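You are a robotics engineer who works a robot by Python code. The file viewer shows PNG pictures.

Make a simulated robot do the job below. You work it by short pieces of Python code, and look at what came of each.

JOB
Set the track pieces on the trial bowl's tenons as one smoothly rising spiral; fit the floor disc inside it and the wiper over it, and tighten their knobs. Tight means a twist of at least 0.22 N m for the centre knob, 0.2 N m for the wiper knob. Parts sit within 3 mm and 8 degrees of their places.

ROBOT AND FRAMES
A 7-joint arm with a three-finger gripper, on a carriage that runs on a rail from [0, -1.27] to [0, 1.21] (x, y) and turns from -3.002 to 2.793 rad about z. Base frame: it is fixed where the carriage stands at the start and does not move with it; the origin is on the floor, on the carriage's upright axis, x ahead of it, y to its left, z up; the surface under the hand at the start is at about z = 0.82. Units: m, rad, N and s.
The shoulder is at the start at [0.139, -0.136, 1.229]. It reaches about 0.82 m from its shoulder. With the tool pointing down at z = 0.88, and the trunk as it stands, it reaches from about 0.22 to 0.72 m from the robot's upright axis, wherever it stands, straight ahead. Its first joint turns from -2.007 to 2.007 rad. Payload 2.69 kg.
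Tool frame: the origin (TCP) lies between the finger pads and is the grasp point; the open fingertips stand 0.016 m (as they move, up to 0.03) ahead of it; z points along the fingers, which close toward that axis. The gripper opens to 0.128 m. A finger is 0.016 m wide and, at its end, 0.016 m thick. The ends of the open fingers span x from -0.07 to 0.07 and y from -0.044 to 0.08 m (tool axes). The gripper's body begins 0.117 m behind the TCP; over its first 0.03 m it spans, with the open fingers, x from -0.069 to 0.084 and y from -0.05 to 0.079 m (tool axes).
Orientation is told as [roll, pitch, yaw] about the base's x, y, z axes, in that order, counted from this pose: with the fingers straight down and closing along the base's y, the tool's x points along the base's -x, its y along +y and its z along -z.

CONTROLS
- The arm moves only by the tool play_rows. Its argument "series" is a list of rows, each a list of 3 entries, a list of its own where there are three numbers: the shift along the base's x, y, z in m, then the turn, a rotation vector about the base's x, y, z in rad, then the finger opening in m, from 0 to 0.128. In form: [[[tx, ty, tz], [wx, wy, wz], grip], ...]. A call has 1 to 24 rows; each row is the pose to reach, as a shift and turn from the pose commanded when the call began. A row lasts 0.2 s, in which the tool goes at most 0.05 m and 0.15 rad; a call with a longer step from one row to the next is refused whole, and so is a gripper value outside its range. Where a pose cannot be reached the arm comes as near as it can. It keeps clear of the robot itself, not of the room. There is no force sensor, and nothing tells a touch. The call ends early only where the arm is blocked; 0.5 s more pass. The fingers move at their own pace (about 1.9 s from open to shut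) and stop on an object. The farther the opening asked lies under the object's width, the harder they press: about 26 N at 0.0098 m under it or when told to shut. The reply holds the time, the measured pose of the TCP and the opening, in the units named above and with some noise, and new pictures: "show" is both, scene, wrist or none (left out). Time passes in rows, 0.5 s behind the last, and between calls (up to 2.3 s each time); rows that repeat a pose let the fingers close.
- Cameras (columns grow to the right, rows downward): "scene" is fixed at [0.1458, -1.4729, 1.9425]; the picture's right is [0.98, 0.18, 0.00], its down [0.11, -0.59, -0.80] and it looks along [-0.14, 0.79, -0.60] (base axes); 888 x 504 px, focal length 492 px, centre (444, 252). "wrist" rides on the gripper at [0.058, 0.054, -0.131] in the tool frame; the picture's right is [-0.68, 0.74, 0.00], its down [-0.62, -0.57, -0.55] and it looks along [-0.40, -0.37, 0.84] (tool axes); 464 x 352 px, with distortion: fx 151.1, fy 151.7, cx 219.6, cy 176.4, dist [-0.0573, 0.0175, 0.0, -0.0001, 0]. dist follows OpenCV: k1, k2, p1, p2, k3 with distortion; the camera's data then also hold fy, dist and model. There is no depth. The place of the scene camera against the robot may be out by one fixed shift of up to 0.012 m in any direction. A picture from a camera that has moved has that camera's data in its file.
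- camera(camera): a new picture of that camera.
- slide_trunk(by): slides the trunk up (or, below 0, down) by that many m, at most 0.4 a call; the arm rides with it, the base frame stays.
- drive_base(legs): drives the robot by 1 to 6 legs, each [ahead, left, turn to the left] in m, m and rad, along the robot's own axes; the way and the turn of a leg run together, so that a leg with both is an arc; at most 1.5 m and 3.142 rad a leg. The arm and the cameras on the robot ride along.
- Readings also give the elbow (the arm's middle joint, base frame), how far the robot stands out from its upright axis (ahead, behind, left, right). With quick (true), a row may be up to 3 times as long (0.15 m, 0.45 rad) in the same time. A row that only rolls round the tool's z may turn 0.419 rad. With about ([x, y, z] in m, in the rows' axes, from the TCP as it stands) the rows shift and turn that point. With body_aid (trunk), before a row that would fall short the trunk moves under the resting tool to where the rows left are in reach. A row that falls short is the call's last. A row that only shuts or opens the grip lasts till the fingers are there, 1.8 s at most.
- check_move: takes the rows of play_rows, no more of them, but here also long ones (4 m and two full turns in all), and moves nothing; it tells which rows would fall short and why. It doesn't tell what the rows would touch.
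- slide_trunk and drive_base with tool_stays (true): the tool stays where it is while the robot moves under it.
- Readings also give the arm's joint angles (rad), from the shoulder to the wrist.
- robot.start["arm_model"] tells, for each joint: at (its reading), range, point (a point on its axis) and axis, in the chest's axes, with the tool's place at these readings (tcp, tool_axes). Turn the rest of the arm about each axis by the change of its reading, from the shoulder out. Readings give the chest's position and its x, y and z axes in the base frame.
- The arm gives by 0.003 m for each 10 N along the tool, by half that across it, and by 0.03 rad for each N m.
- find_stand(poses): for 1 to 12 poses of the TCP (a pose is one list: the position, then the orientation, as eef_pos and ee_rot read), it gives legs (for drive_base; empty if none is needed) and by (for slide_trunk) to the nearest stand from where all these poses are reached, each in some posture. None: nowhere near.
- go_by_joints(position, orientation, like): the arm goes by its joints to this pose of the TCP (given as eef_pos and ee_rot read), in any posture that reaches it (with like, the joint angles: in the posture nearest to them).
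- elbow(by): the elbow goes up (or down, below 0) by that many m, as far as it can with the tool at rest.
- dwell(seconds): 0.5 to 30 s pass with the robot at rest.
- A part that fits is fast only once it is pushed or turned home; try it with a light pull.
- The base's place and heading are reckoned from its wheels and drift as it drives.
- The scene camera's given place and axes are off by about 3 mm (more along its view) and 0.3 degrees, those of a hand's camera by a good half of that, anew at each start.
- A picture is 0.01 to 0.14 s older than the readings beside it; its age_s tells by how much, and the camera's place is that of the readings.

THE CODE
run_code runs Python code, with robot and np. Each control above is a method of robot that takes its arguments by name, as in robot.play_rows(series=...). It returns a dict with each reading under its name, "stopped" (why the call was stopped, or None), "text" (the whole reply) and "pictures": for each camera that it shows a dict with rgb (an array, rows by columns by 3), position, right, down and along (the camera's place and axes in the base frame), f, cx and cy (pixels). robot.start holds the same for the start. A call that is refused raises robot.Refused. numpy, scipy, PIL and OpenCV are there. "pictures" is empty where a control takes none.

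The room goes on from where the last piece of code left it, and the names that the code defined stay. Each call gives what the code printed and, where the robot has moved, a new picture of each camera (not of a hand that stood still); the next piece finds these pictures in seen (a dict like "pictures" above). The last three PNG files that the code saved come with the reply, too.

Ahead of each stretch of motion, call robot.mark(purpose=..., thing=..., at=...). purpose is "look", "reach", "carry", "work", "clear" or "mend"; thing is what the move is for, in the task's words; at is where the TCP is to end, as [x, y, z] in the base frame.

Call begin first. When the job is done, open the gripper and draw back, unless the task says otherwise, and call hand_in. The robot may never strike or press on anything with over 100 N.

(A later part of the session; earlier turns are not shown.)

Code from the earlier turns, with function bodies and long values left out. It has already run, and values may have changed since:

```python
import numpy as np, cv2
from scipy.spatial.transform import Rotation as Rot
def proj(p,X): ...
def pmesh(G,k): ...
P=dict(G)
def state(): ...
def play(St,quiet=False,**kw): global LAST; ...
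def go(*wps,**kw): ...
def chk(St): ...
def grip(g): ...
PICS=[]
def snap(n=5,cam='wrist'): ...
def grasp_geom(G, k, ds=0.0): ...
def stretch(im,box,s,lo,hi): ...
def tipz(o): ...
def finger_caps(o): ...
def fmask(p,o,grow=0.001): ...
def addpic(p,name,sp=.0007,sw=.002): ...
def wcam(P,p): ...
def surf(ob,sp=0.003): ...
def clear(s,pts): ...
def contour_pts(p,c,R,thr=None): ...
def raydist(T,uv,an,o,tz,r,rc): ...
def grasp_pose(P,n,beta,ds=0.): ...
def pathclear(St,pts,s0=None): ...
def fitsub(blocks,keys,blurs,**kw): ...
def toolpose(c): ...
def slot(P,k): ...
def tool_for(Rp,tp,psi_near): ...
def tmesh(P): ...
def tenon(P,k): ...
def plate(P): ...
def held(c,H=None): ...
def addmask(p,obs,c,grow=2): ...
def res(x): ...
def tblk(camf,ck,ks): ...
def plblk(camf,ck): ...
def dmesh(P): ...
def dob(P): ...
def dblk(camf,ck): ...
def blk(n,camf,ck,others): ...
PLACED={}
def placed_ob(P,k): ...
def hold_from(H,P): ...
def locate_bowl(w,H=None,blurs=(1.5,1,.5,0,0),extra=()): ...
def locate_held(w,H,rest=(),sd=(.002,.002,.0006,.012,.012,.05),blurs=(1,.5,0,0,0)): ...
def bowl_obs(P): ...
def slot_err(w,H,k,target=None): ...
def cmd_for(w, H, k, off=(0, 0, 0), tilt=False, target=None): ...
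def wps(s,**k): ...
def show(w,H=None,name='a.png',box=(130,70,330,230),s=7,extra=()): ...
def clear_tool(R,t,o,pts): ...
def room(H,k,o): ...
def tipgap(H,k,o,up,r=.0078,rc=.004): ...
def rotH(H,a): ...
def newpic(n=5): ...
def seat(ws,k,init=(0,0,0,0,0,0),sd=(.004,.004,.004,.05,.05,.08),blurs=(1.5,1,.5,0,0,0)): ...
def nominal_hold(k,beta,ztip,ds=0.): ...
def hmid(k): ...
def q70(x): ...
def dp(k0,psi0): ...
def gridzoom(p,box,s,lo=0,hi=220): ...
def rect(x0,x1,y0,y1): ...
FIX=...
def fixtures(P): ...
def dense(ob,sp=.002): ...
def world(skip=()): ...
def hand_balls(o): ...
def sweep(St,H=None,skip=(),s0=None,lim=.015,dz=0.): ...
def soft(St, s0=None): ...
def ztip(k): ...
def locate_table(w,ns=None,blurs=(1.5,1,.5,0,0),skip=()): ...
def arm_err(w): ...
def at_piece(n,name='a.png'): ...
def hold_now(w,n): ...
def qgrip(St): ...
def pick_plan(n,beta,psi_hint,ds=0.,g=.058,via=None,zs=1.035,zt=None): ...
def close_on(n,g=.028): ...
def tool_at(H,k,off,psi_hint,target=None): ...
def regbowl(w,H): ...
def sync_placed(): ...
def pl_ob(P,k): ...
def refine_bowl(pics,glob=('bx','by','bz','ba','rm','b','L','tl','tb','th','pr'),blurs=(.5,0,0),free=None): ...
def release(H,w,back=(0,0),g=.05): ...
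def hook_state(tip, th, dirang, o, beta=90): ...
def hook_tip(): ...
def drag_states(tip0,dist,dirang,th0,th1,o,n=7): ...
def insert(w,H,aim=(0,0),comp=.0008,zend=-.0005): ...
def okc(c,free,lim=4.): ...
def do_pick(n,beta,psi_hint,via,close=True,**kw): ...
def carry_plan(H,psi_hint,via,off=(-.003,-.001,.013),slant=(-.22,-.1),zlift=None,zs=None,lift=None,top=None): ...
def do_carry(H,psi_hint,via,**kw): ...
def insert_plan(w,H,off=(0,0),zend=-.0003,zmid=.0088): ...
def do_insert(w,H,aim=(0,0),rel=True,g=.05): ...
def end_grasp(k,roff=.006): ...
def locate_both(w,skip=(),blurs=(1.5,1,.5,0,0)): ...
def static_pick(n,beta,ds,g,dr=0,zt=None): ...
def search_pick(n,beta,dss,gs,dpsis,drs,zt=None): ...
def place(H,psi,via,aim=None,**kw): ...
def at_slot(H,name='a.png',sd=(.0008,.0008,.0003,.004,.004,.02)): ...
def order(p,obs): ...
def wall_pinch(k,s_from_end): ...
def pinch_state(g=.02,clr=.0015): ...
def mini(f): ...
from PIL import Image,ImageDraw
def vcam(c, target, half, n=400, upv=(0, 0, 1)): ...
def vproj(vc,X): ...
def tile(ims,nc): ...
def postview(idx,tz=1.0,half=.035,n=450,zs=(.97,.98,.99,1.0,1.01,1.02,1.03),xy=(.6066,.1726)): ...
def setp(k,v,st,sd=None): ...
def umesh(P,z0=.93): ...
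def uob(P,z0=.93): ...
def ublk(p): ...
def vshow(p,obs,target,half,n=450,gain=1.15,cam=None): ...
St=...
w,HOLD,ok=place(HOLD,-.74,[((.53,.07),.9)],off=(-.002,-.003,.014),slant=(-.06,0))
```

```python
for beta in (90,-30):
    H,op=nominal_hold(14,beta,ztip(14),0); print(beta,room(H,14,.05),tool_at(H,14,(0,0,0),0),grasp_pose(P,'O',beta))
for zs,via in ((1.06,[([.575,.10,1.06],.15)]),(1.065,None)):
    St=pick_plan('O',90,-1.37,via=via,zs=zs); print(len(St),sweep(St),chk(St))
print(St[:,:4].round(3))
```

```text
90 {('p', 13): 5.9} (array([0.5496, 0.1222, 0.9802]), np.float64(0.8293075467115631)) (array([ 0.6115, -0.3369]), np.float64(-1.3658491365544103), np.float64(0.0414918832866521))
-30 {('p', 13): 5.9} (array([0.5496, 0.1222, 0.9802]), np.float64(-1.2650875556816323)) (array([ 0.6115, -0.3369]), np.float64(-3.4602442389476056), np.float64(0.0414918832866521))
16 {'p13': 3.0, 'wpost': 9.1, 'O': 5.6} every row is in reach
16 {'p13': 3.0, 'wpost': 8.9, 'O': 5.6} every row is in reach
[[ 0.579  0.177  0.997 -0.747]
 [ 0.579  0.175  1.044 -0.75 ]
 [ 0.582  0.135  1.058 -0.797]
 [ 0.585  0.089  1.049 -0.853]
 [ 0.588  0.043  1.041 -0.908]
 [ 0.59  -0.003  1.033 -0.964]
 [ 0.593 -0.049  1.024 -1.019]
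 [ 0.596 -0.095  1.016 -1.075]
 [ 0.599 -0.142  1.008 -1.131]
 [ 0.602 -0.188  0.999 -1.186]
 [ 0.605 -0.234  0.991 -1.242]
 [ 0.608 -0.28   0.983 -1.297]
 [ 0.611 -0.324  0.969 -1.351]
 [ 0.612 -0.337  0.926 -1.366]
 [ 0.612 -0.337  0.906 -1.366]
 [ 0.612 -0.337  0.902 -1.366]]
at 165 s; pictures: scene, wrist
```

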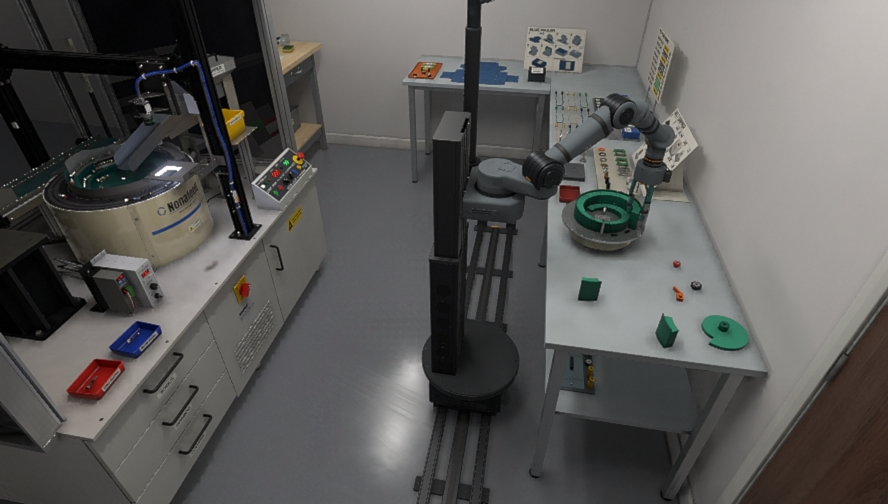

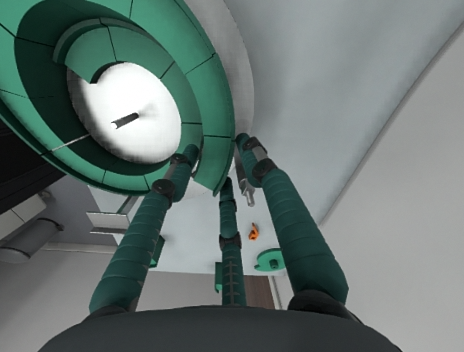

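```python
HOLD=do_pick('O',90,-1.37,None,zs=1.072)
if HOLD:
  for via in ([((.54,.02),.9)],[((.55,-.05),.7)],[]):
    for sl,off in [((-.18,-.12),(-.003,-.003,.013)),((-.1,-.05),(-.003,-.003,.013))]:
      St=carry_plan(HOLD,.83,via,off=off,slant=sl); print(via,sl,len(St),sweep(St,HOLD))
```

```text
16 {'p13': 3.0, 'wpost': 14.7, 'O': 5.6} every row is in reach
t 169.0 cmd [ 0.6115 -0.3369  0.9022] psi -1.366 | meas-cmd mm [ 0.6 -1.   1.6] rot [-0.001  0.003  0.002] open 0.0583 q [0.826, -0.36, 1.23, 0.906, -0.325, 1.18, 0.576] 
{'P': 5.1}
vision-cmd mm [ 0.6 -0.4  1.6] mrad [-2.9  6.6  2. ]
O moved mm/mrad [ 1.5 -0.1 26.3] rms [6.3]
t 169.9 cmd [ 0.6115 -0.3369  0.9022] psi -1.366 | meas-cmd mm [ 0.6 -1.1  1.7] rot [-0.001  0.003  0.002] open 0.0415 q [0.826, -0.36, 1.23, 0.906, -0.325, 1.18, 0.578] 
O shift on closing [ -0.8  -0.5 -25.7] rms [6.5]
hold [0.     0.0066 0.0832] 0.0415
[((0.54, 0.02), 0.9)] (-0.18, -0.12) 21 {'held-p13': 5.2, 'held-p3': 4.0, 'held-p4': 4.7, 'p13': 10.5, 'held-plate': 12.9}
[((0.54, 0.02), 0.9)] (-0.1, -0.05) 21 {'held-p13': 5.2, 'held-p3': 4.0, 'held-p4': 4.6, 'p13': 10.5, 'held-plate': 12.9}
[((0.55, -0.05), 0.7)] (-0.18, -0.12) 21 {'held-p13': 5.2, 'held-p3': 4.0, 'held-p4': 4.7, 'p13': 10.5, 'held-plate': 12.9}
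[((0.55, -0.05), 0.7)] (-0.1, -0.05) 20 {'held-p13': 5.2, 'held-p3': 4.0, 'held-p4': 4.6, 'p13': 10.5, 'held-plate': 12.9}
[] (-0.18, -0.12) 20 {'held-p13': 5.2, 'held-p3': 4.0, 'held-p4': 4.7, 'p13': 10.5, 'held-plate': 12.9}
[] (-0.1, -0.05) 20 {'held-p13': 5.2, 'held-p3': 4.0, 'held-p4': 4.6, 'p13': 10.5, 'held-plate': 12.9}
at 170 s; pictures: scene, wrist, b.png
```

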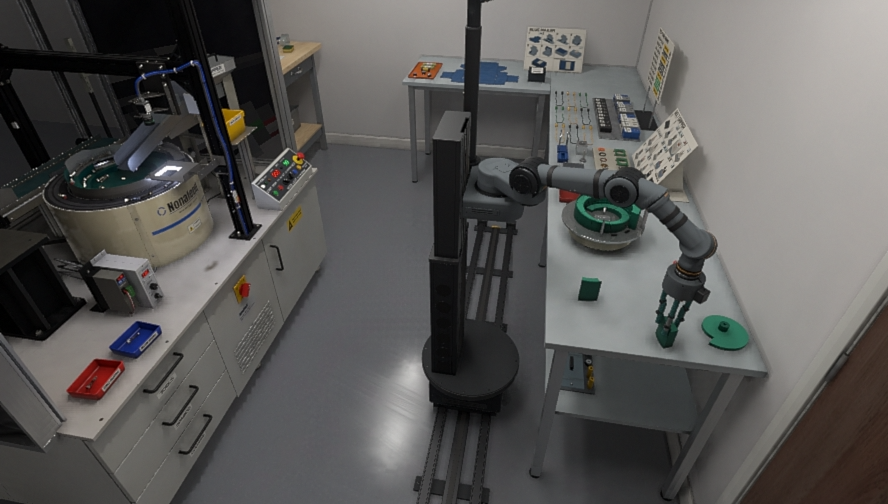

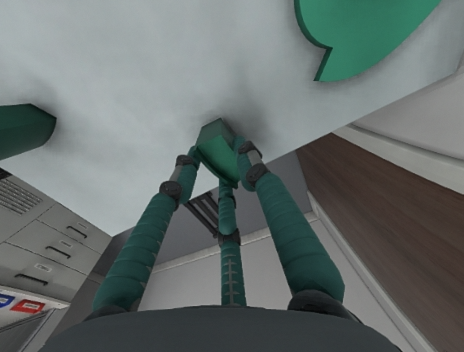

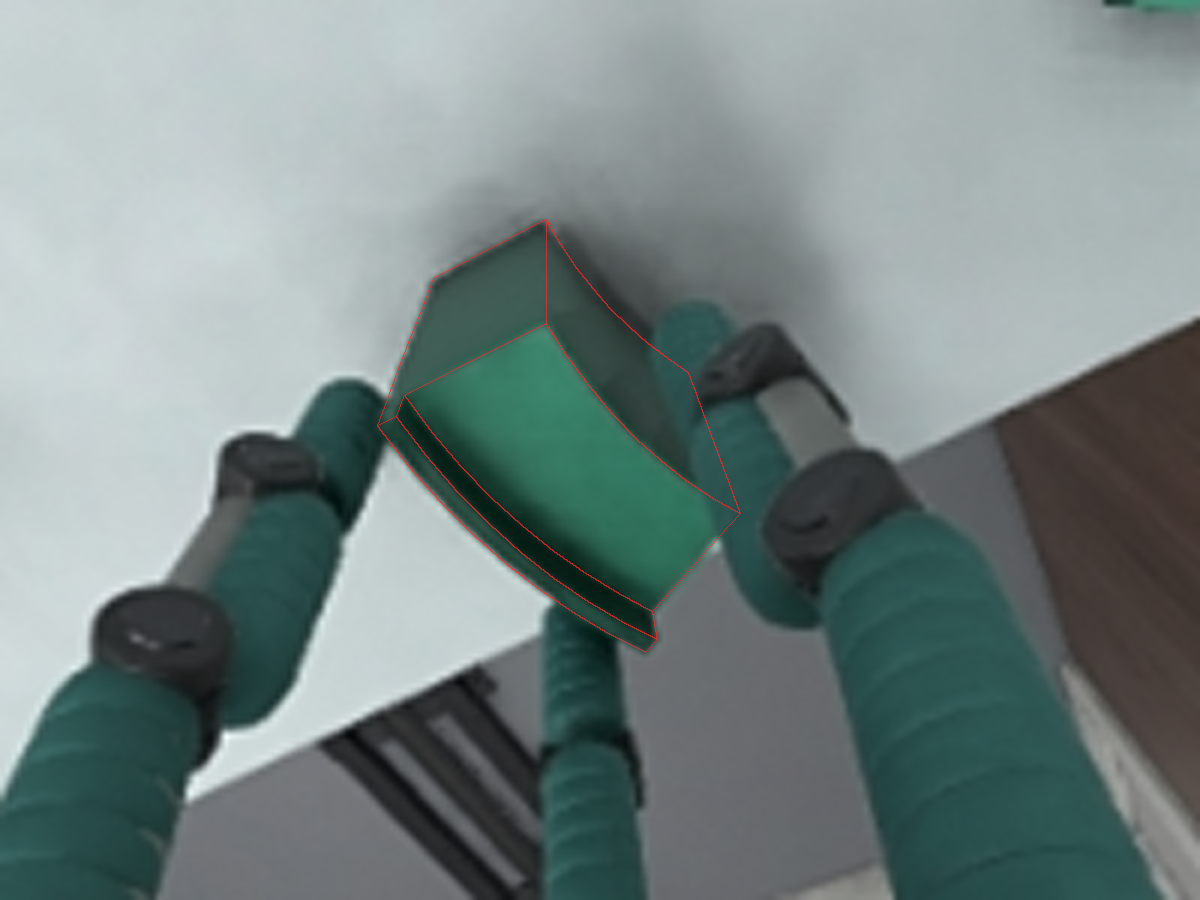

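```python
w,HOLD,ok=place(HOLD,.83,[],off=(-.003,-.003,.013),slant=(-.18,-.14),zs=1.055,aim=(.0002,-.0003)); print(ok,PLACED.get(14))
```

```text
20 {'held-p3': 4.0, 'held-p4': 4.7, 'held-p13': 5.2, 'p13': 10.5, 'held-plate': 12.9} every row is in reach
t 174.3 cmd [0.55   0.1175 0.9952] psi 0.831 | meas-cmd mm [-1.  -1.9  1.2] rot [ 0.001  0.004 -0.002] open 0.0415 q [0.604, -1.117, 0.724, 1.566, -0.26, 0.995, -0.583] 
bowl rms [ 8.9 14. ]
vision-cmd mm [-1.  0.  1.] mrad [ 4.1 -2.2 -6.7]
in-hand change mm/mrad [-0.2  0.3 -0.2 -2.5 -1.6  3.3] sd [0.1 0.1 0.2 2.2 2.7 5.3] rms [7.]
piece - slot: along(-=ahead) -3.1 inward -1.9 up 14.2 mm, rot mrad [ 11.  -4. -10.] | cam corr [-1.6  0.1 -0.5  3.7 -1.5 -4.6]
piece - slot: along(-=ahead) -3.1 inward -1.9 up 14.2 mm, rot mrad [ 11.  -4. -10.] | cam corr [-1.6  0.1 -0.5  3.7 -1.5 -4.6]
t 175.4 cmd [0.5513 0.121  0.9805] psi 0.841 | meas-cmd mm [-1.1 -2.3  1.7] rot [ 0.005  0.005 -0.005] open 0.0415 q [0.6, -1.117, 0.764, 1.56, -0.244, 0.958, -0.581] 
bowl rms [ 9.2 17.3]
vision-cmd mm [-0.9  0.1  0.4] mrad [ 5.4  0.9 -7.8]
in-hand change mm/mrad [-0.  -0.8 -0.3 12.2 -1.9 -1.2] sd [0.1 0.3 0.4 3.  3.9 5.7] rms [4.9]
piece - slot: along(-=ahead) 0.3 inward -0.8 up -0.7 mm, rot mrad [ 2. -5.  0.] | cam corr [-1.7  1.2 -0.7  2.2 -2.1 -1.7]
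t 176.1 cmd [0.5513 0.121  0.9805] psi 0.841 | meas-cmd mm [-0.7 -3.9  0.4] rot [ 0.    -0.004  0.004] open 0.0499 q [0.606, -1.126, 0.763, 1.569, -0.253, 0.941, -0.571] 
seat 14: mm/mrad [ -0.1  -0.9  -0.3 -11.3  -3.9   7.4] sd [0.1 0.3 0.4 2.5 3.4 5.2] rms [5.5]
seat 14: mm/mrad [-0.3  0.1 -0.  -0.  -0.   8.2] sd [0.1 0.1 0.  0.1 0.1 5.2] rms [6.]
True [-0.0003  0.0001  0.0082]
at 176 s; pictures: scene, wrist, a.png
```

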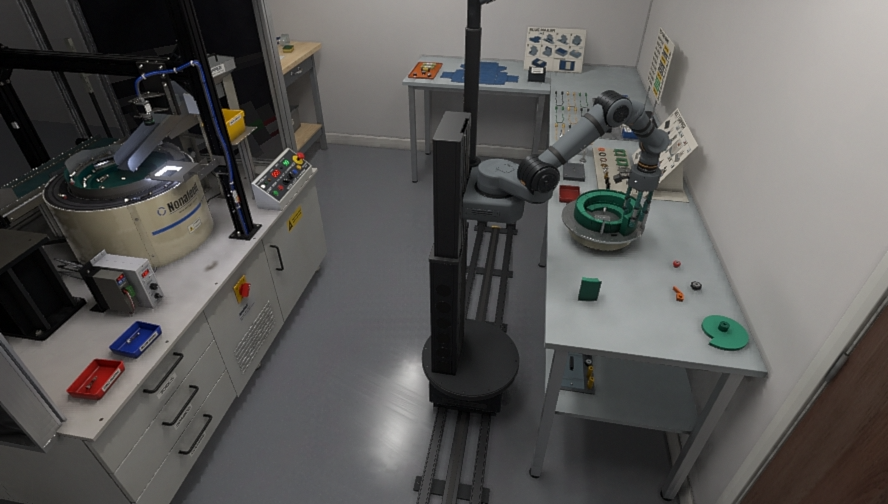

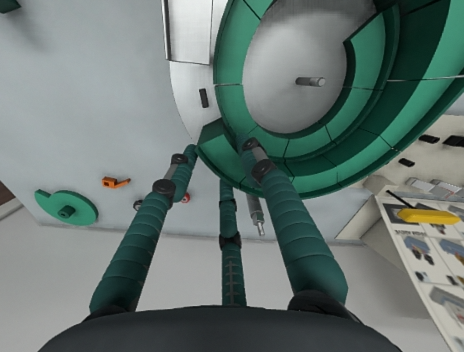

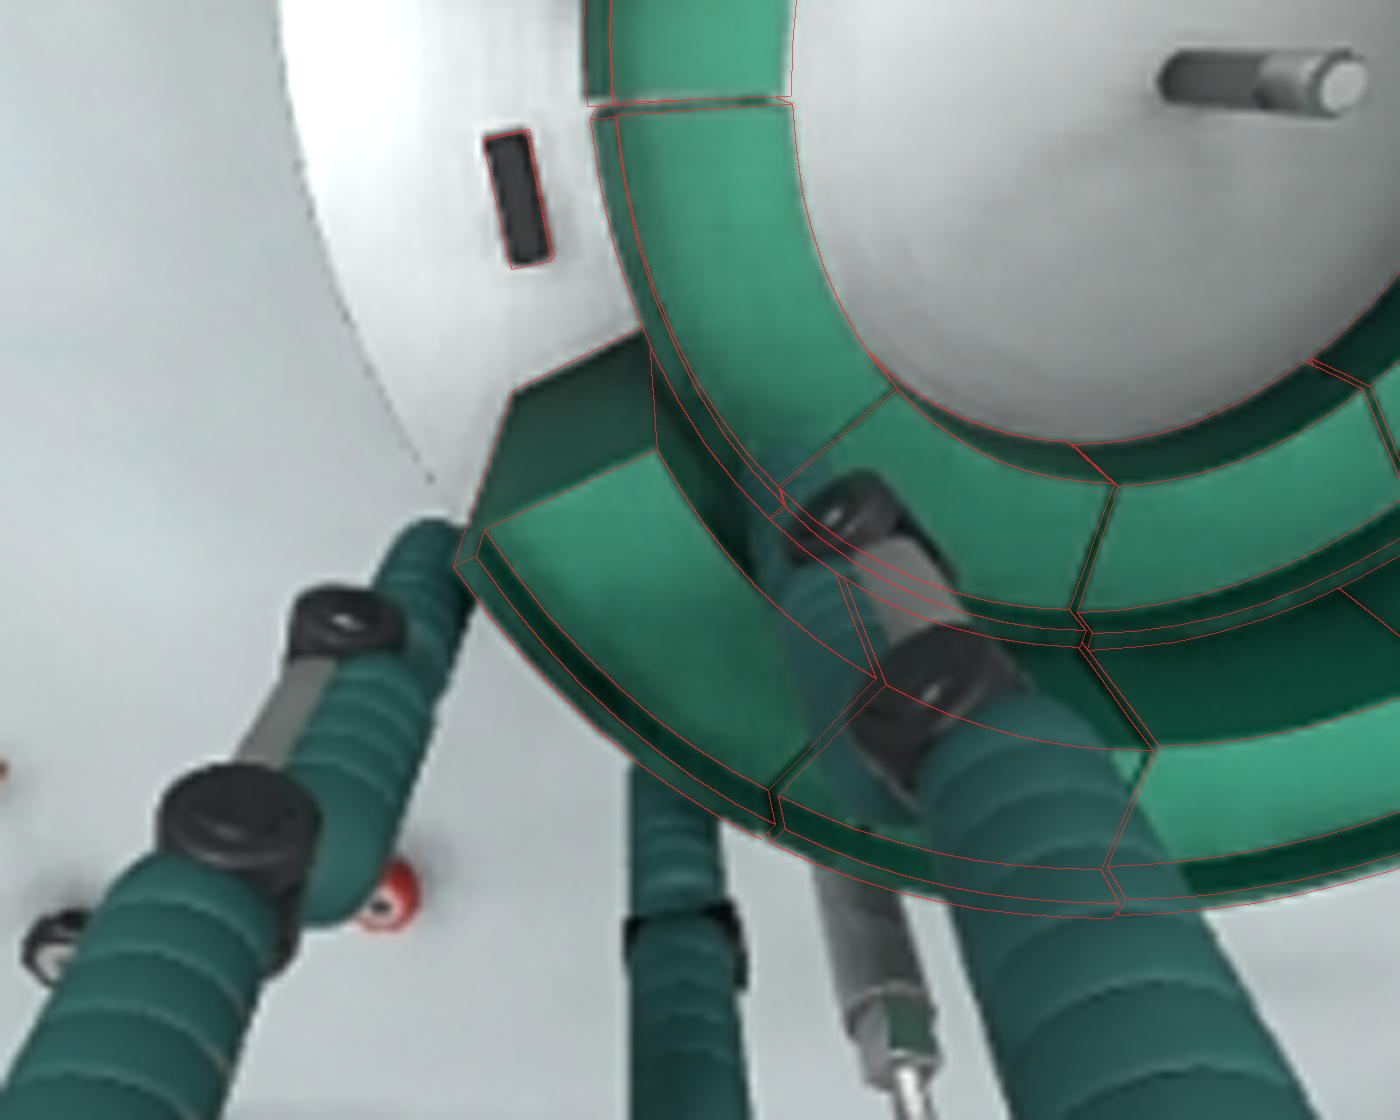

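```python
wr=[p for p in PICS if p.get('cam')=='wrist' and 'name' in p]
Rs,ts=slot(P,15); p15=(pmesh(P,15),Rs,ts)
m,R,t=FIX[3]; print((m.V@R.T+t).min(0),(m.V@R.T+t).max(0))
X=np.array([.4635,.09,.98]); out=[]
for i,p in enumerate(wr):
    c=wcam(P,p); d=X-c['position']
    if d@c['along']>.02:
        uv=proj(c,X)
        if 5<uv[0]<459 and 5<uv[1]<310 and np.linalg.norm(d)<.24 and p['fm'][int(uv[1]),int(uv[0])]: out.append((i,p['name'],round(float(np.linalg.norm(d)),3),c['position'].round(3),uv.round(0)))
for o in out: print(o)
Image.fromarray(tile([vshow(wr[-1],[FIX[3],p15],[.47,.09,.975],.05,700),vshow(wr[-3],[FIX[3],p15],[.47,.09,.975],.05,700)],2)).save('a.png')
```

```text
[0.4132 0.0742 0.974 ] [0.4638 0.1048 0.987 ]
(13, 'w19', 0.128, array([ 0.44 , -0.026,  1.028]), array([364.,  32.]))
(28, 'w34', 0.211, array([0.366, 0.097, 1.167]), array([206., 160.]))
(29, 'w35', 0.145, array([0.366, 0.093, 1.088]), array([204., 199.]))
(30, 'w36', 0.135, array([0.365, 0.092, 1.073]), array([204., 211.]))
(31, 'w37', 0.136, array([0.364, 0.09 , 1.072]), array([207., 213.]))
(35, 'w41', 0.162, array([0.56 , 0.171, 1.082]), array([212., 224.]))
(46, 'w52', 0.218, array([0.409, 0.268, 1.094]), array([356., 206.]))
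(47, 'w53', 0.21, array([0.409, 0.265, 1.084]), array([362., 212.]))
(48, 'w54', 0.21, array([0.409, 0.265, 1.084]), array([362., 211.]))
(80, 'w86', 0.234, array([0.572, 0.255, 1.106]), array([126., 223.]))
(81, 'w87', 0.235, array([0.572, 0.256, 1.106]), array([127., 224.]))
(84, 'w90', 0.15, array([0.47 , 0.111, 1.128]), array([194.,  67.]))
(85, 'w91', 0.135, array([0.472, 0.113, 1.113]), array([187.,  62.]))
(86, 'w92', 0.133, array([0.471, 0.112, 1.111]), array([190.,  61.]))
at 176 s; pictures: a.png
```

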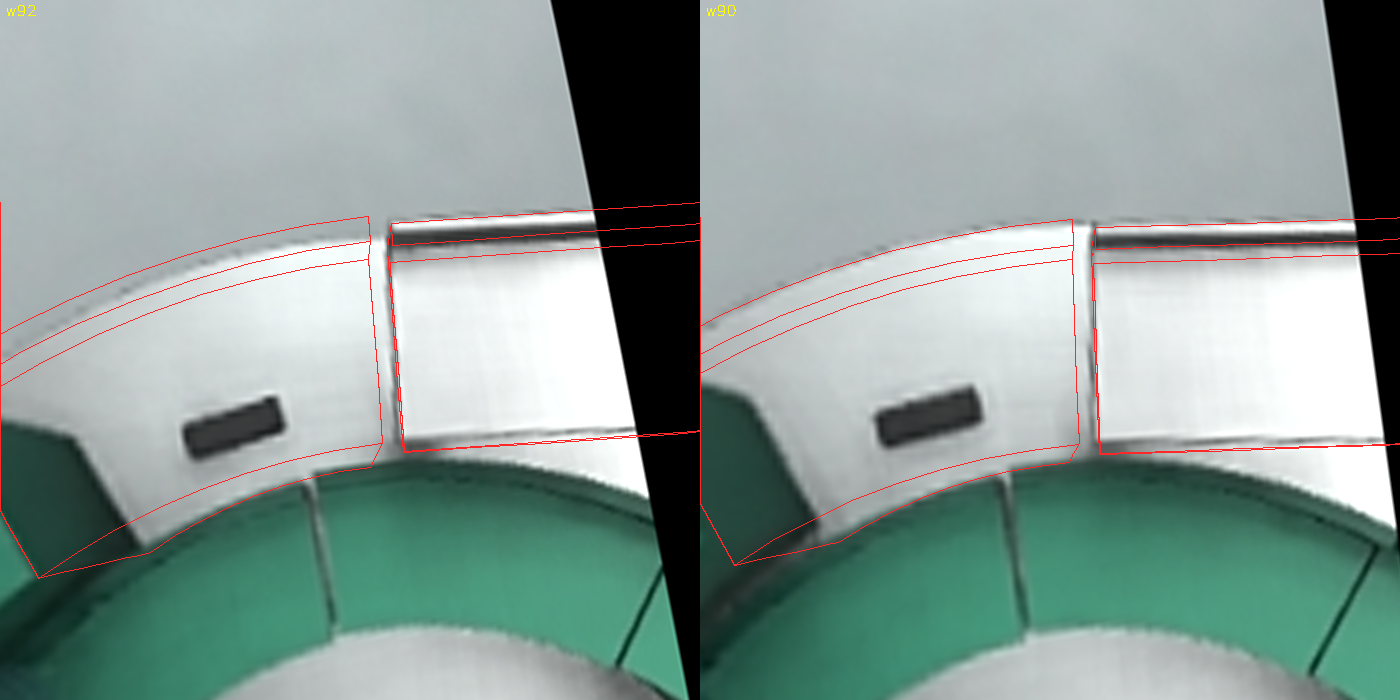

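```python
HOLD=do_pick('P',90,.16,[([.525,.03,1.045],.3)],zs=1.045)
if HOLD:
  for via in ([((.49,.0),.9)],[]):
    for sl,off in [((-.02,-.2),(-.001,-.009,.013)),((-.0,-.3),(-.001,-.009,.013))]:
      St=carry_plan(HOLD,.31,via,off=off,slant=sl,zs=1.04,top=.035); print(via,sl,len(St),sweep(St,HOLD))
  print(St[:,:4].round(3))
```

```text
12 {'p14': 2.2, 'P': 5.1} every row is in reach
t 178.9 cmd [ 0.3994 -0.189   0.9065] psi 0.162 | meas-cmd mm [ 0.7 -3.   1. ] rot [-0.004  0.001  0.004] open 0.0575 q [1.314, -1.183, 0.717, 2.189, -0.087, 0.272, -0.346] 
{}
vision-cmd mm [ 2.8 -1.5 -0.1] mrad [-5.1 -1.5  4. ]
P moved mm/mrad [ 1.4  1.  -2.6] rms [5.9]
t 179.6 cmd [ 0.3994 -0.189   0.9065] psi 0.162 | meas-cmd mm [ 0.5 -3.   0.9] rot [-0.004  0.001  0.004] open 0.0415 q [1.314, -1.183, 0.717, 2.189, -0.086, 0.272, -0.347] 
P shift on closing [ 0.5 -2.1 -0.5] rms [6.]
hold [0.0009 0.007  0.0858] 0.0415
[((0.49, 0.0), 0.9)] (-0.02, -0.2) 11 {'held-outlet': 2.8, 'held-p14': 3.9, 'held-p5': 10.5, 'held-p4': 10.4, 'p14': 13.2, 'held-t15': 6.9, 'held-plate': 12.9}
[((0.49, 0.0), 0.9)] (-0.0, -0.3) 11 {'held-outlet': 4.1, 'held-p14': 3.9, 'held-p4': 10.4, 'held-p5': 10.5, 'p14': 13.2, 'held-t15': 6.9, 'held-plate': 12.9}
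[] (-0.02, -0.2) 11 {'held-outlet': 0.7, 'held-opost': 14.7, 'held-p14': 3.9, 'held-p5': 10.5, 'held-p4': 10.4, 'p14': 13.2, 'held-t15': 6.9, 'held-plate': 12.9}
[] (-0.0, -0.3) 11 {'held-outlet': 1.5, 'held-p14': 3.9, 'held-p5': 10.5, 'held-p4': 10.4, 'p14': 13.2, 'held-t15': 6.9, 'held-plate': 12.9}
[[ 0.399 -0.189  0.929  0.162]
 [ 0.399 -0.189  0.973  0.162]
 [ 0.406 -0.172  1.011  0.173]
 [ 0.423 -0.131  1.016  0.198]
 [ 0.439 -0.09   1.019  0.223]
 [ 0.456 -0.049  1.023  0.248]
 [ 0.472 -0.007  1.026  0.274]
 [ 0.489  0.034  1.03   0.299]
 [ 0.501  0.072  1.019  0.32 ]
 [ 0.5    0.078  1.001  0.32 ]
 [ 0.5    0.079  0.998  0.32 ]]
at 180 s; pictures: scene, wrist, b.png
```

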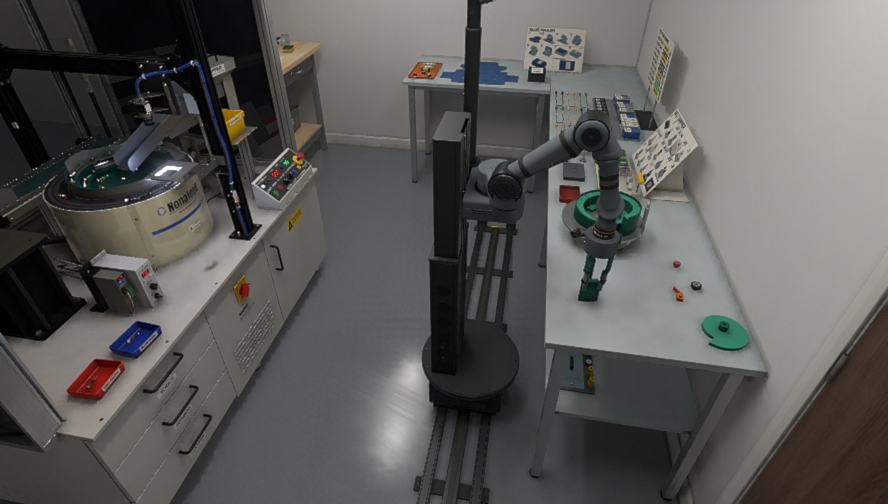

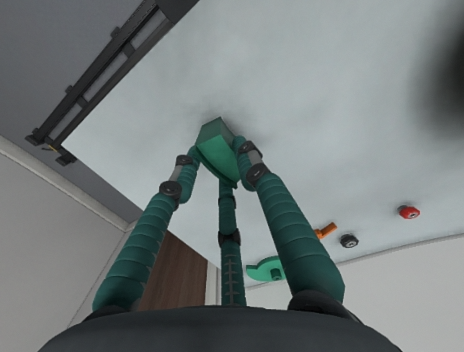

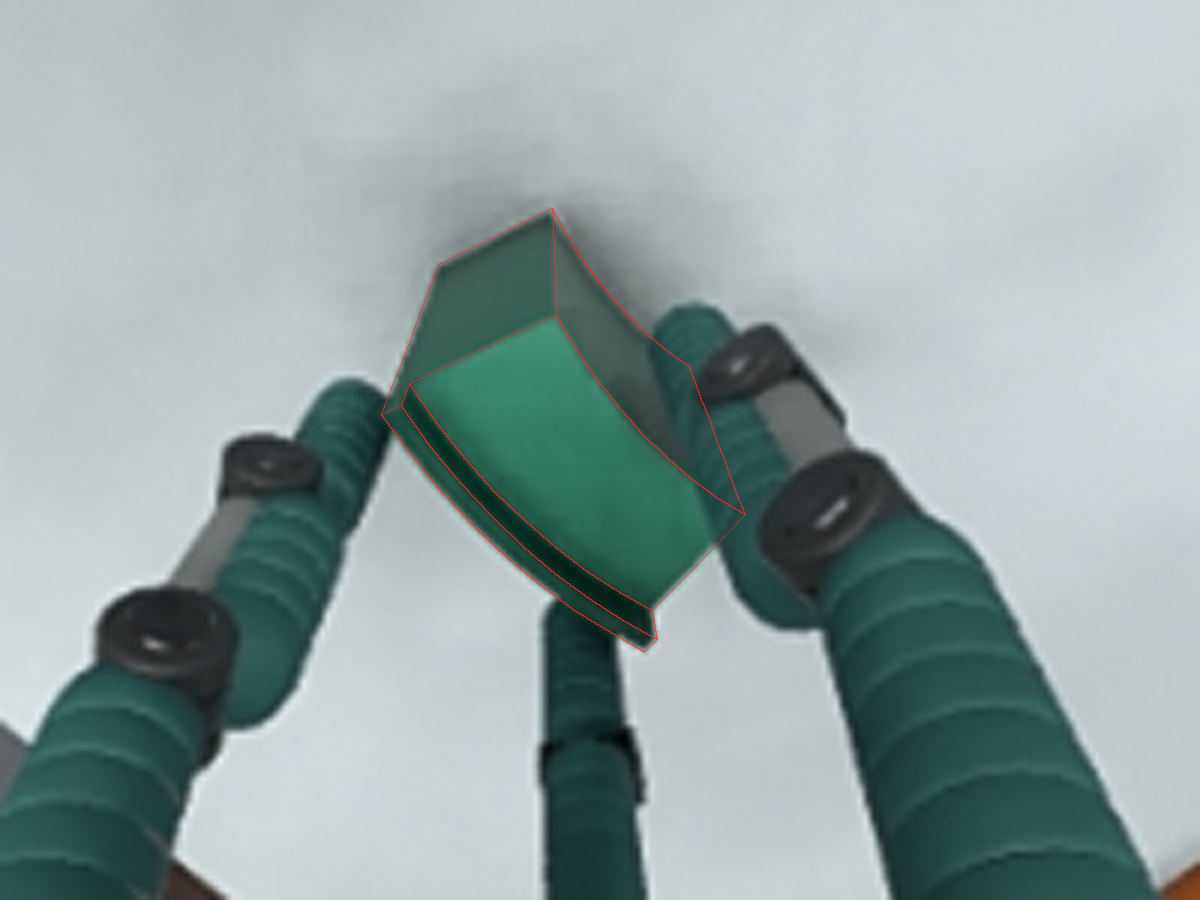

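```python
kw=dict(off=(-.0007,-.009,.013),slant=(0,-1.2),zs=1.03,top=.018)
St=carry_plan(HOLD,.31,[((.513,.005),.95)],**kw); c=sweep(St,HOLD); print(c); print(St[:,:4].round(3))
if min(c.values())>3.4:
    w,HOLD=do_carry(HOLD,.31,[((.513,.005),.95)],**kw)
    show(w,HOLD,'a.png',(130,40,330,230),6,extra=[FIX[3]])
```

```text
{'held-p14': 3.6, 'held-outlet': 4.8, 'held-t15': 6.9, 'held-p5': 10.5, 'held-p4': 10.5, 'held-plate': 12.9, 'p14': 13.1}
[[ 0.399 -0.189  0.929  0.162]
 [ 0.399 -0.189  0.973  0.162]
 [ 0.408 -0.174  1.011  0.174]
 [ 0.43  -0.136  1.016  0.203]
 [ 0.453 -0.098  1.02   0.233]
 [ 0.475 -0.06   1.024  0.262]
 [ 0.498 -0.021  1.027  0.292]
 [ 0.51   0.021  1.025  0.314]
 [ 0.505  0.062  1.011  0.32 ]
 [ 0.501  0.077  1.     0.32 ]
 [ 0.5    0.079  0.998  0.32 ]]
11 {'held-p14': 3.6, 'held-outlet': 4.8, 'held-t15': 6.9, 'held-p5': 10.5, 'held-p4': 10.5, 'held-plate': 12.9, 'p14': 13.1} every row is in reach
t 182.2 cmd [0.5002 0.0791 0.9978] psi 0.320 | meas-cmd mm [-0.1 -1.   0.1] rot [ 0.001 -0.003 -0.001] open 0.0415 q [0.74, -1.257, 0.606, 1.82, -0.218, 0.827, -0.017] 
bowl rms [ 7.5 10.4]
vision-cmd mm [-0.2  1.3 -1.4] mrad [-0.4 -5.1 -1.5]
in-hand change mm/mrad [-0.1 -0.2  0.2  0.9 -0.6  5.1] sd [0.2 0.2 0.2 2.3 3.  5.1] rms [13.]
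piece - slot: along(-=ahead) -0.0 inward -8.1 up 11.4 mm, rot mrad [ 3. -5. -7.] | cam corr [-1.   1.2 -2.2  0.6 -0.6 -1.3]
at 182 s; pictures: scene, wrist, a.png
```

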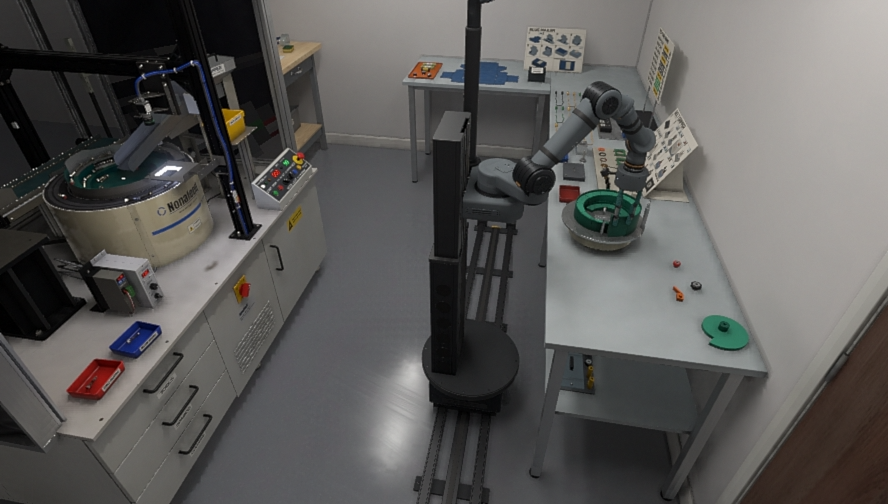

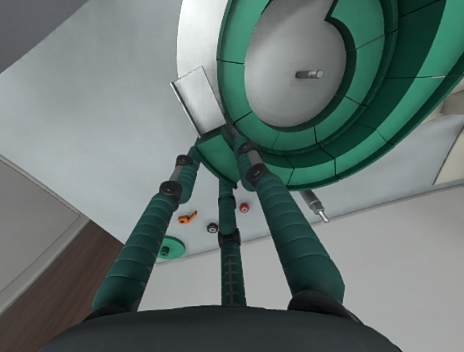

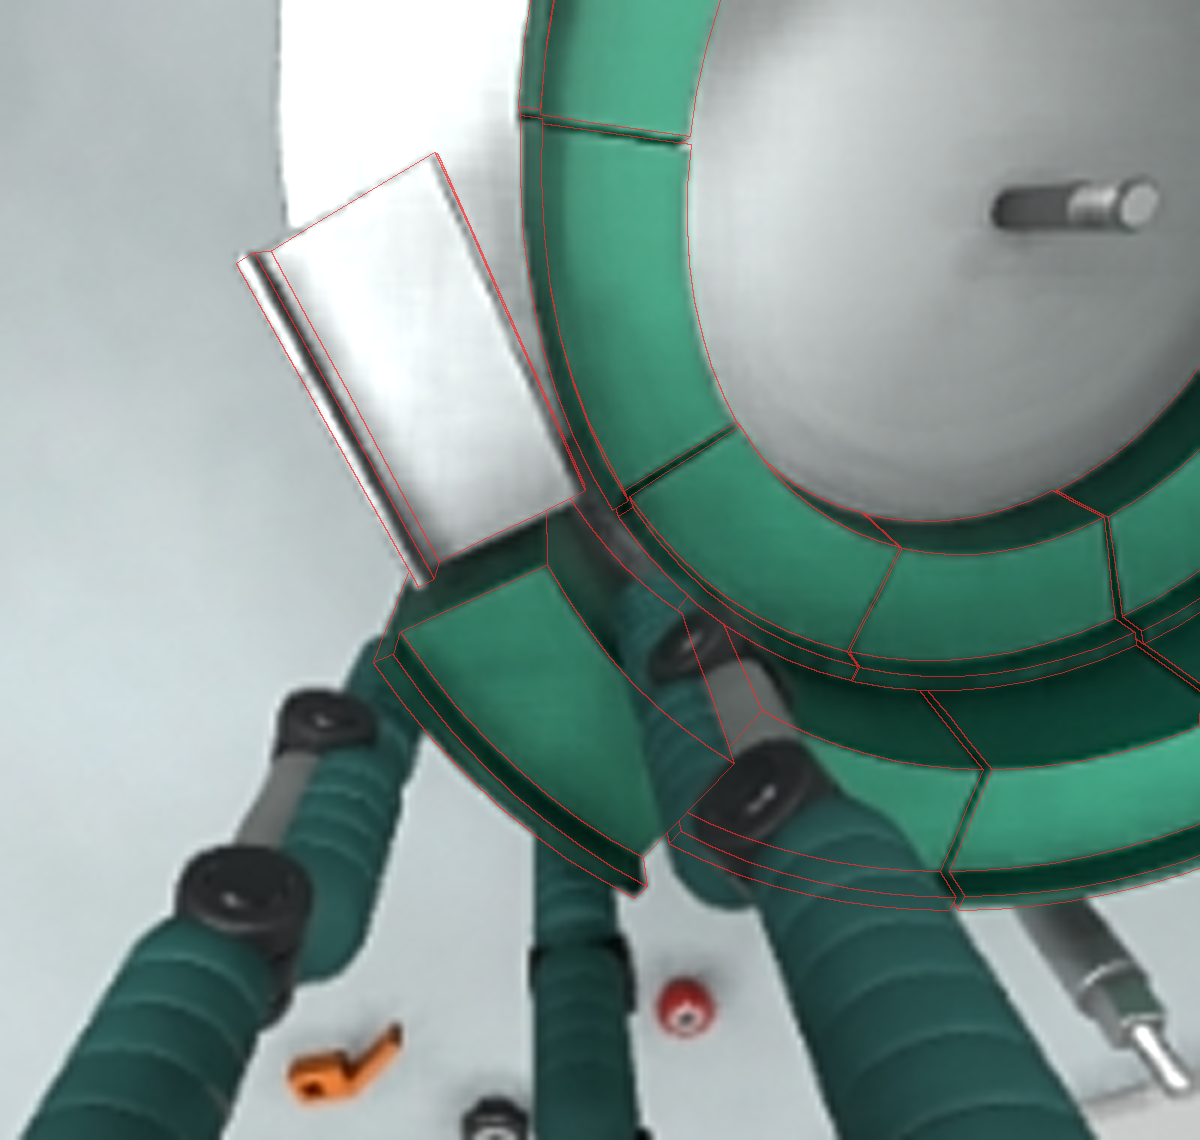

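```python
St=insert_plan(w,HOLD,(-.0004,-.0003),-.0005); s0=state(); first=s0+(St[0]-s0)*.85; St=np.vstack([first,St]); print(St[:,:4].round(4))
play(St); w,HOLD,e,a=at_slot(HOLD,sd=(.001,.001,.001,.015,.015,.03))
show(w,HOLD,'a.png',(130,40,330,230),6,extra=[FIX[3]])
```

```text
[[0.4981 0.0854 0.9956 0.3258]
 [0.4978 0.0865 0.9952 0.3268]
 [0.4978 0.0865 0.9938 0.3268]
 [0.4978 0.0865 0.9896 0.3268]
 [0.4978 0.0865 0.9859 0.3268]]
t 183.4 cmd [0.4978 0.0865 0.9859] psi 0.327 | meas-cmd mm [ 0.  -3.2  6.3] rot [ 0.004 -0.004  0.002] open 0.0415 q [0.733, -1.264, 0.621, 1.822, -0.209, 0.806, -0.009] 
bowl rms [8.1 9.2]
vision-cmd mm [ 0.1 -0.5  5.2] mrad [ 3.4 -4.9  0.2]
in-hand change mm/mrad [ 0.4 -0.5  0.4  3.8  6.7 -1.9] sd [0.3 0.2 0.4 2.6 5.1 5.1] rms [14.4]
piece - slot: along(-=ahead) -1.0 inward -2.3 up 5.7 mm, rot mrad [2. 1. 4.] | cam corr [-1.4  0.  -1.6  1.9  2.6 -2.4]
at 183 s; pictures: scene, wrist, a.png
```

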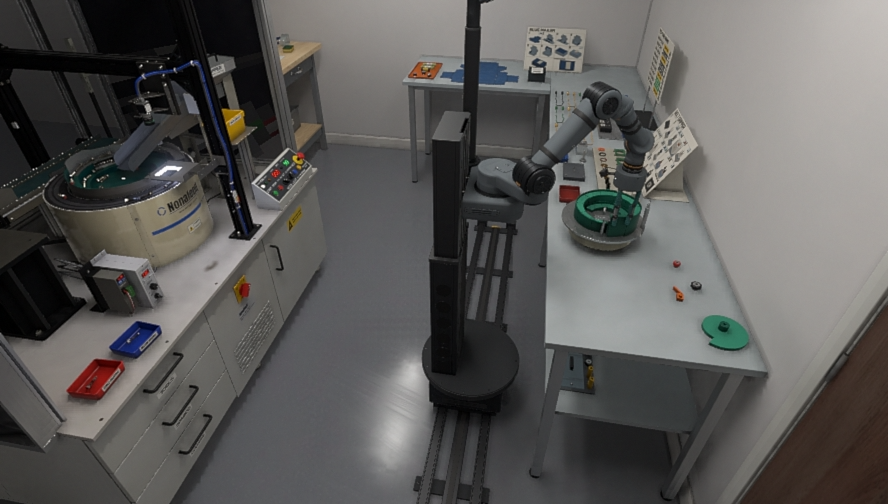

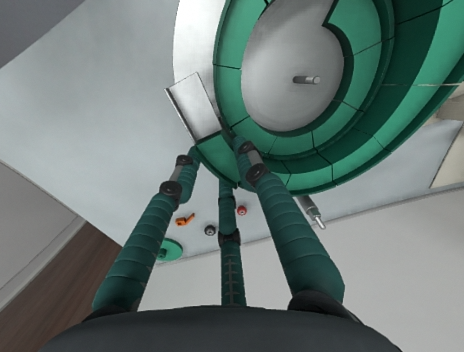

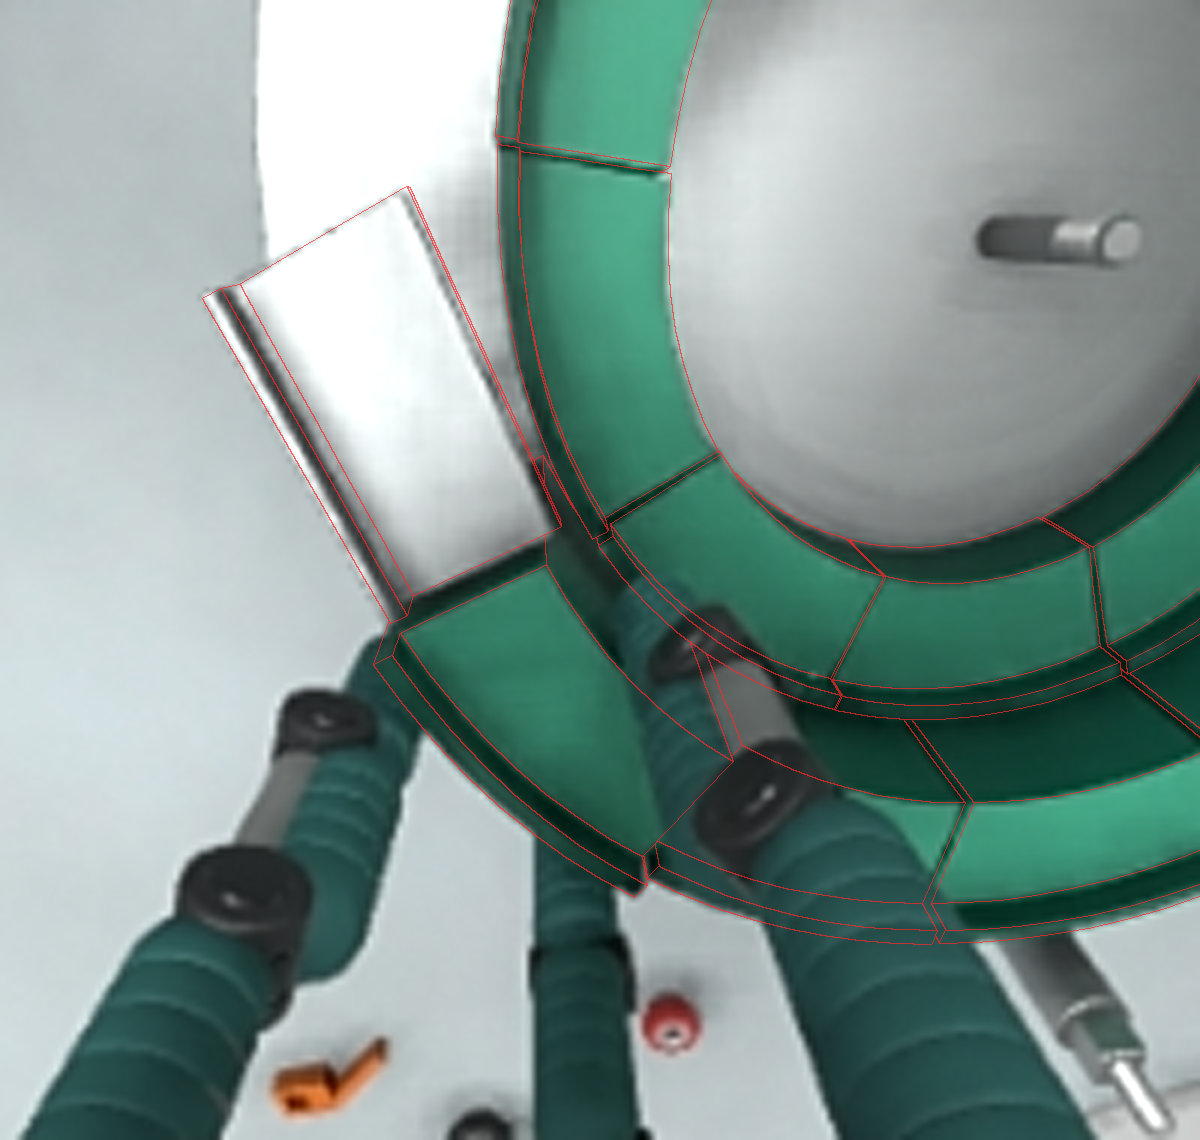

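```python
robot.mark(purpose='mend',thing='last track piece',at=[.4977,.0889,.9855])
s=state(); s1=s.copy(); s1[2]+=.0075
s2=s1.copy(); s2[:3]+=Rs@np.array([.0006,.0023,0])
play([s1,s2]); w,HOLD,e,a=at_slot(HOLD,sd=(.001,.001,.001,.015,.015,.03))
```

```text
t 184.3 cmd [0.4978 0.0889 0.9934] psi 0.327 | meas-cmd mm [ 1.1 -2.7 -0.9] rot [ 0.002 -0.003  0.002] open 0.0415 q [0.728, -1.265, 0.616, 1.824, -0.215, 0.812, 0.0] 
bowl rms [8.  8.8]
vision-cmd mm [-0.6 -0.4 -1.4] mrad [-1.2 -6.4 -2.3]
in-hand change mm/mrad [ 0.2 -0.3  0.   4.1 -0.2 -9.2] sd [0.3 0.3 0.4 2.9 5.9 7.2] rms [15.3]
piece - slot: along(-=ahead) -1.1 inward -0.4 up 6.5 mm, rot mrad [-7.  1. 10.] | cam corr [-1.3 -0.2 -0.9 -0.5  1.1 -3.3]
at 184 s; pictures: scene, wrist, a.png
```

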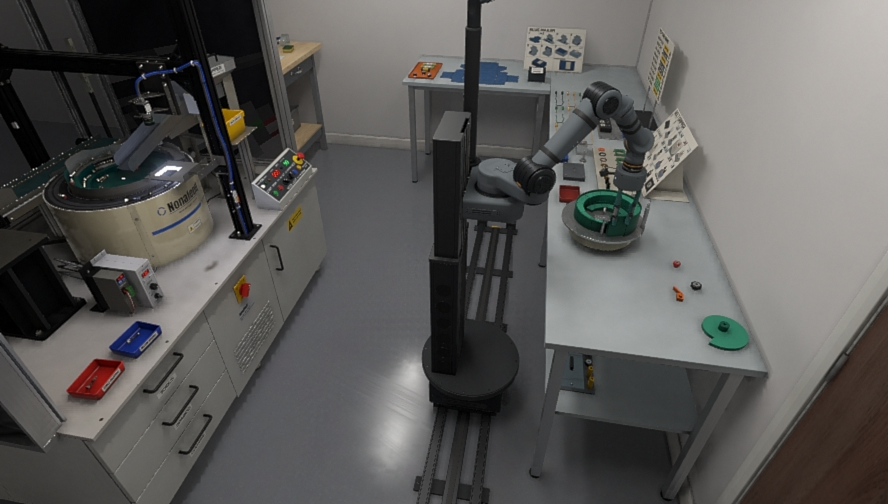

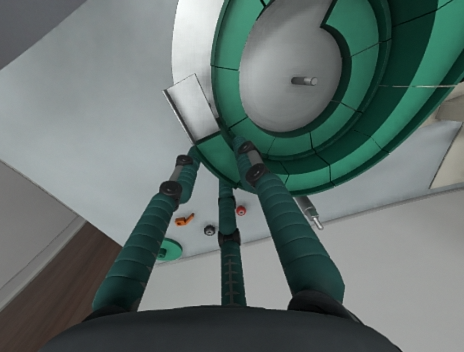

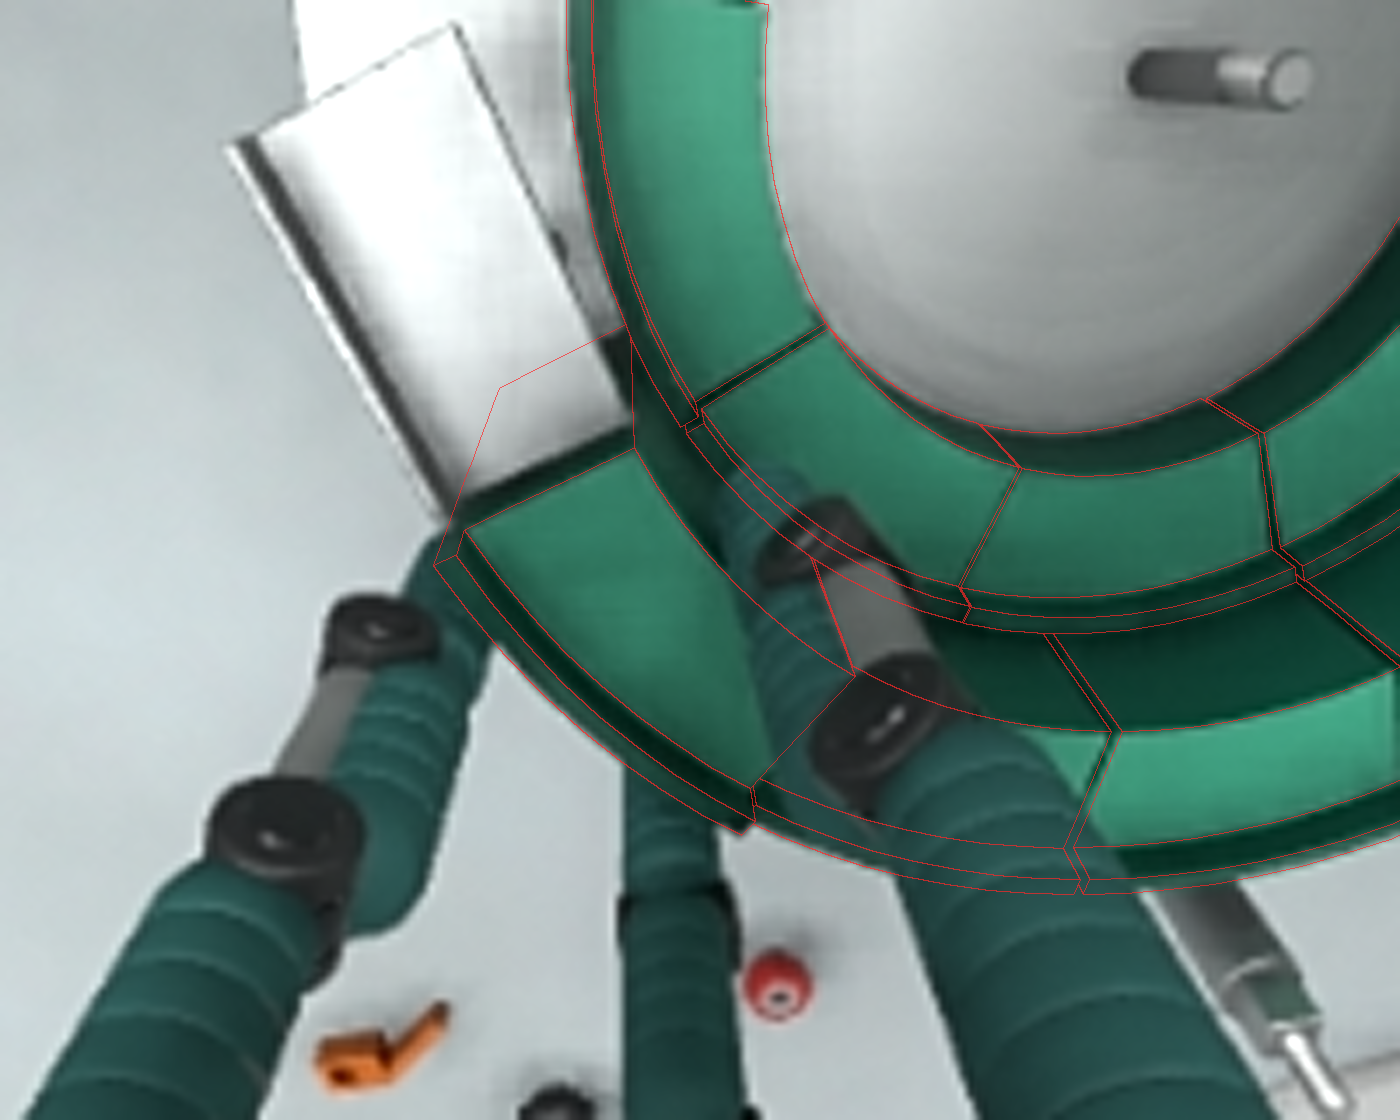

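```python
wr=[p for p in PICS if p.get('cam')=='wrist' and 'name' in p]
print([(p['name'],p['cmd'][:3].round(3)) for p in wr[-6:]])
H0=hold_now(wr[-4],'P'); H0['op']=.0415; print(H0['t'],HOLD['t'],Rot.from_matrix(H0['R'].T@HOLD['R']).as_rotvec())
for p in wr[-3:]:
    v=dict(p); v['mask']=p['fm'].copy(); addmask(v,[FIX[3]],wcam(P,p),3); v['fm']=v['mask']
    H2=locate_held(v,H0,bowl_obs(P),sd=(.0008,.0008,.0004,.006,.006,.02)); slot_err(p,H0,15); slot_err(p,H2,15)
H2['op']=.0415
```

```text
[('w92', array([0.551, 0.121, 0.98 ])), ('w93', array([ 0.399, -0.189,  0.906])), ('w94', array([ 0.399, -0.189,  0.906])), ('w95', array([0.5  , 0.079, 0.998])), ('w96', array([0.498, 0.087, 0.986])), ('w97', array([0.498, 0.089, 0.993]))]
[0.0009 0.007  0.0858] [0.0015 0.006  0.0864] [-0.0091  0.0055  0.006 ]
in-hand change mm/mrad [ 0.  -0.2  0.2  0.6 -0.5  4. ] sd [0.3 0.2 0.3 2.6 3.8 5.6] rms [4.8]
piece - slot: along(-=ahead) -0.1 inward -7.9 up 11.5 mm, rot mrad [ 4. -4. -1.] | cam corr [-1.   1.2 -2.2  0.6 -0.6 -1.3]
piece - slot: along(-=ahead) -0.1 inward -8.1 up 11.4 mm, rot mrad [ 3. -4. -5.] | cam corr [-1.   1.2 -2.2  0.6 -0.6 -1.3]
in-hand change mm/mrad [ 0.2 -0.3  0.2  2.7 -1.5 -0.3] sd [0.4 0.2 0.3 2.7 4.5 6.2] rms [5.3]
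piece - slot: along(-=ahead) -0.6 inward -1.6 up 6.4 mm, rot mrad [ 7. -5.  7.] | cam corr [-1.4  0.  -1.6  1.9  2.6 -2.4]
piece - slot: along(-=ahead) -0.8 inward -1.9 up 6.1 mm, rot mrad [ 5. -6.  7.] | cam corr [-1.4  0.  -1.6  1.9  2.6 -2.4]
in-hand change mm/mrad [ 0.2 -0.3  0.1  2.8 -0.8  0.2] sd [0.4 0.2 0.3 2.6 4.6 7.3] rms [4.9]
piece - slot: along(-=ahead) -0.6 inward 0.6 up 7.2 mm, rot mrad [ 2. -5.  4.] | cam corr [-1.3 -0.2 -0.9 -0.5  1.1 -3.3]
piece - slot: along(-=ahead) -0.8 inward 0.3 up 7.1 mm, rot mrad [-0. -6.  4.] | cam corr [-1.3 -0.2 -0.9 -0.5  1.1 -3.3]
at 184 s; pictures: none, as the robot has not moved
```

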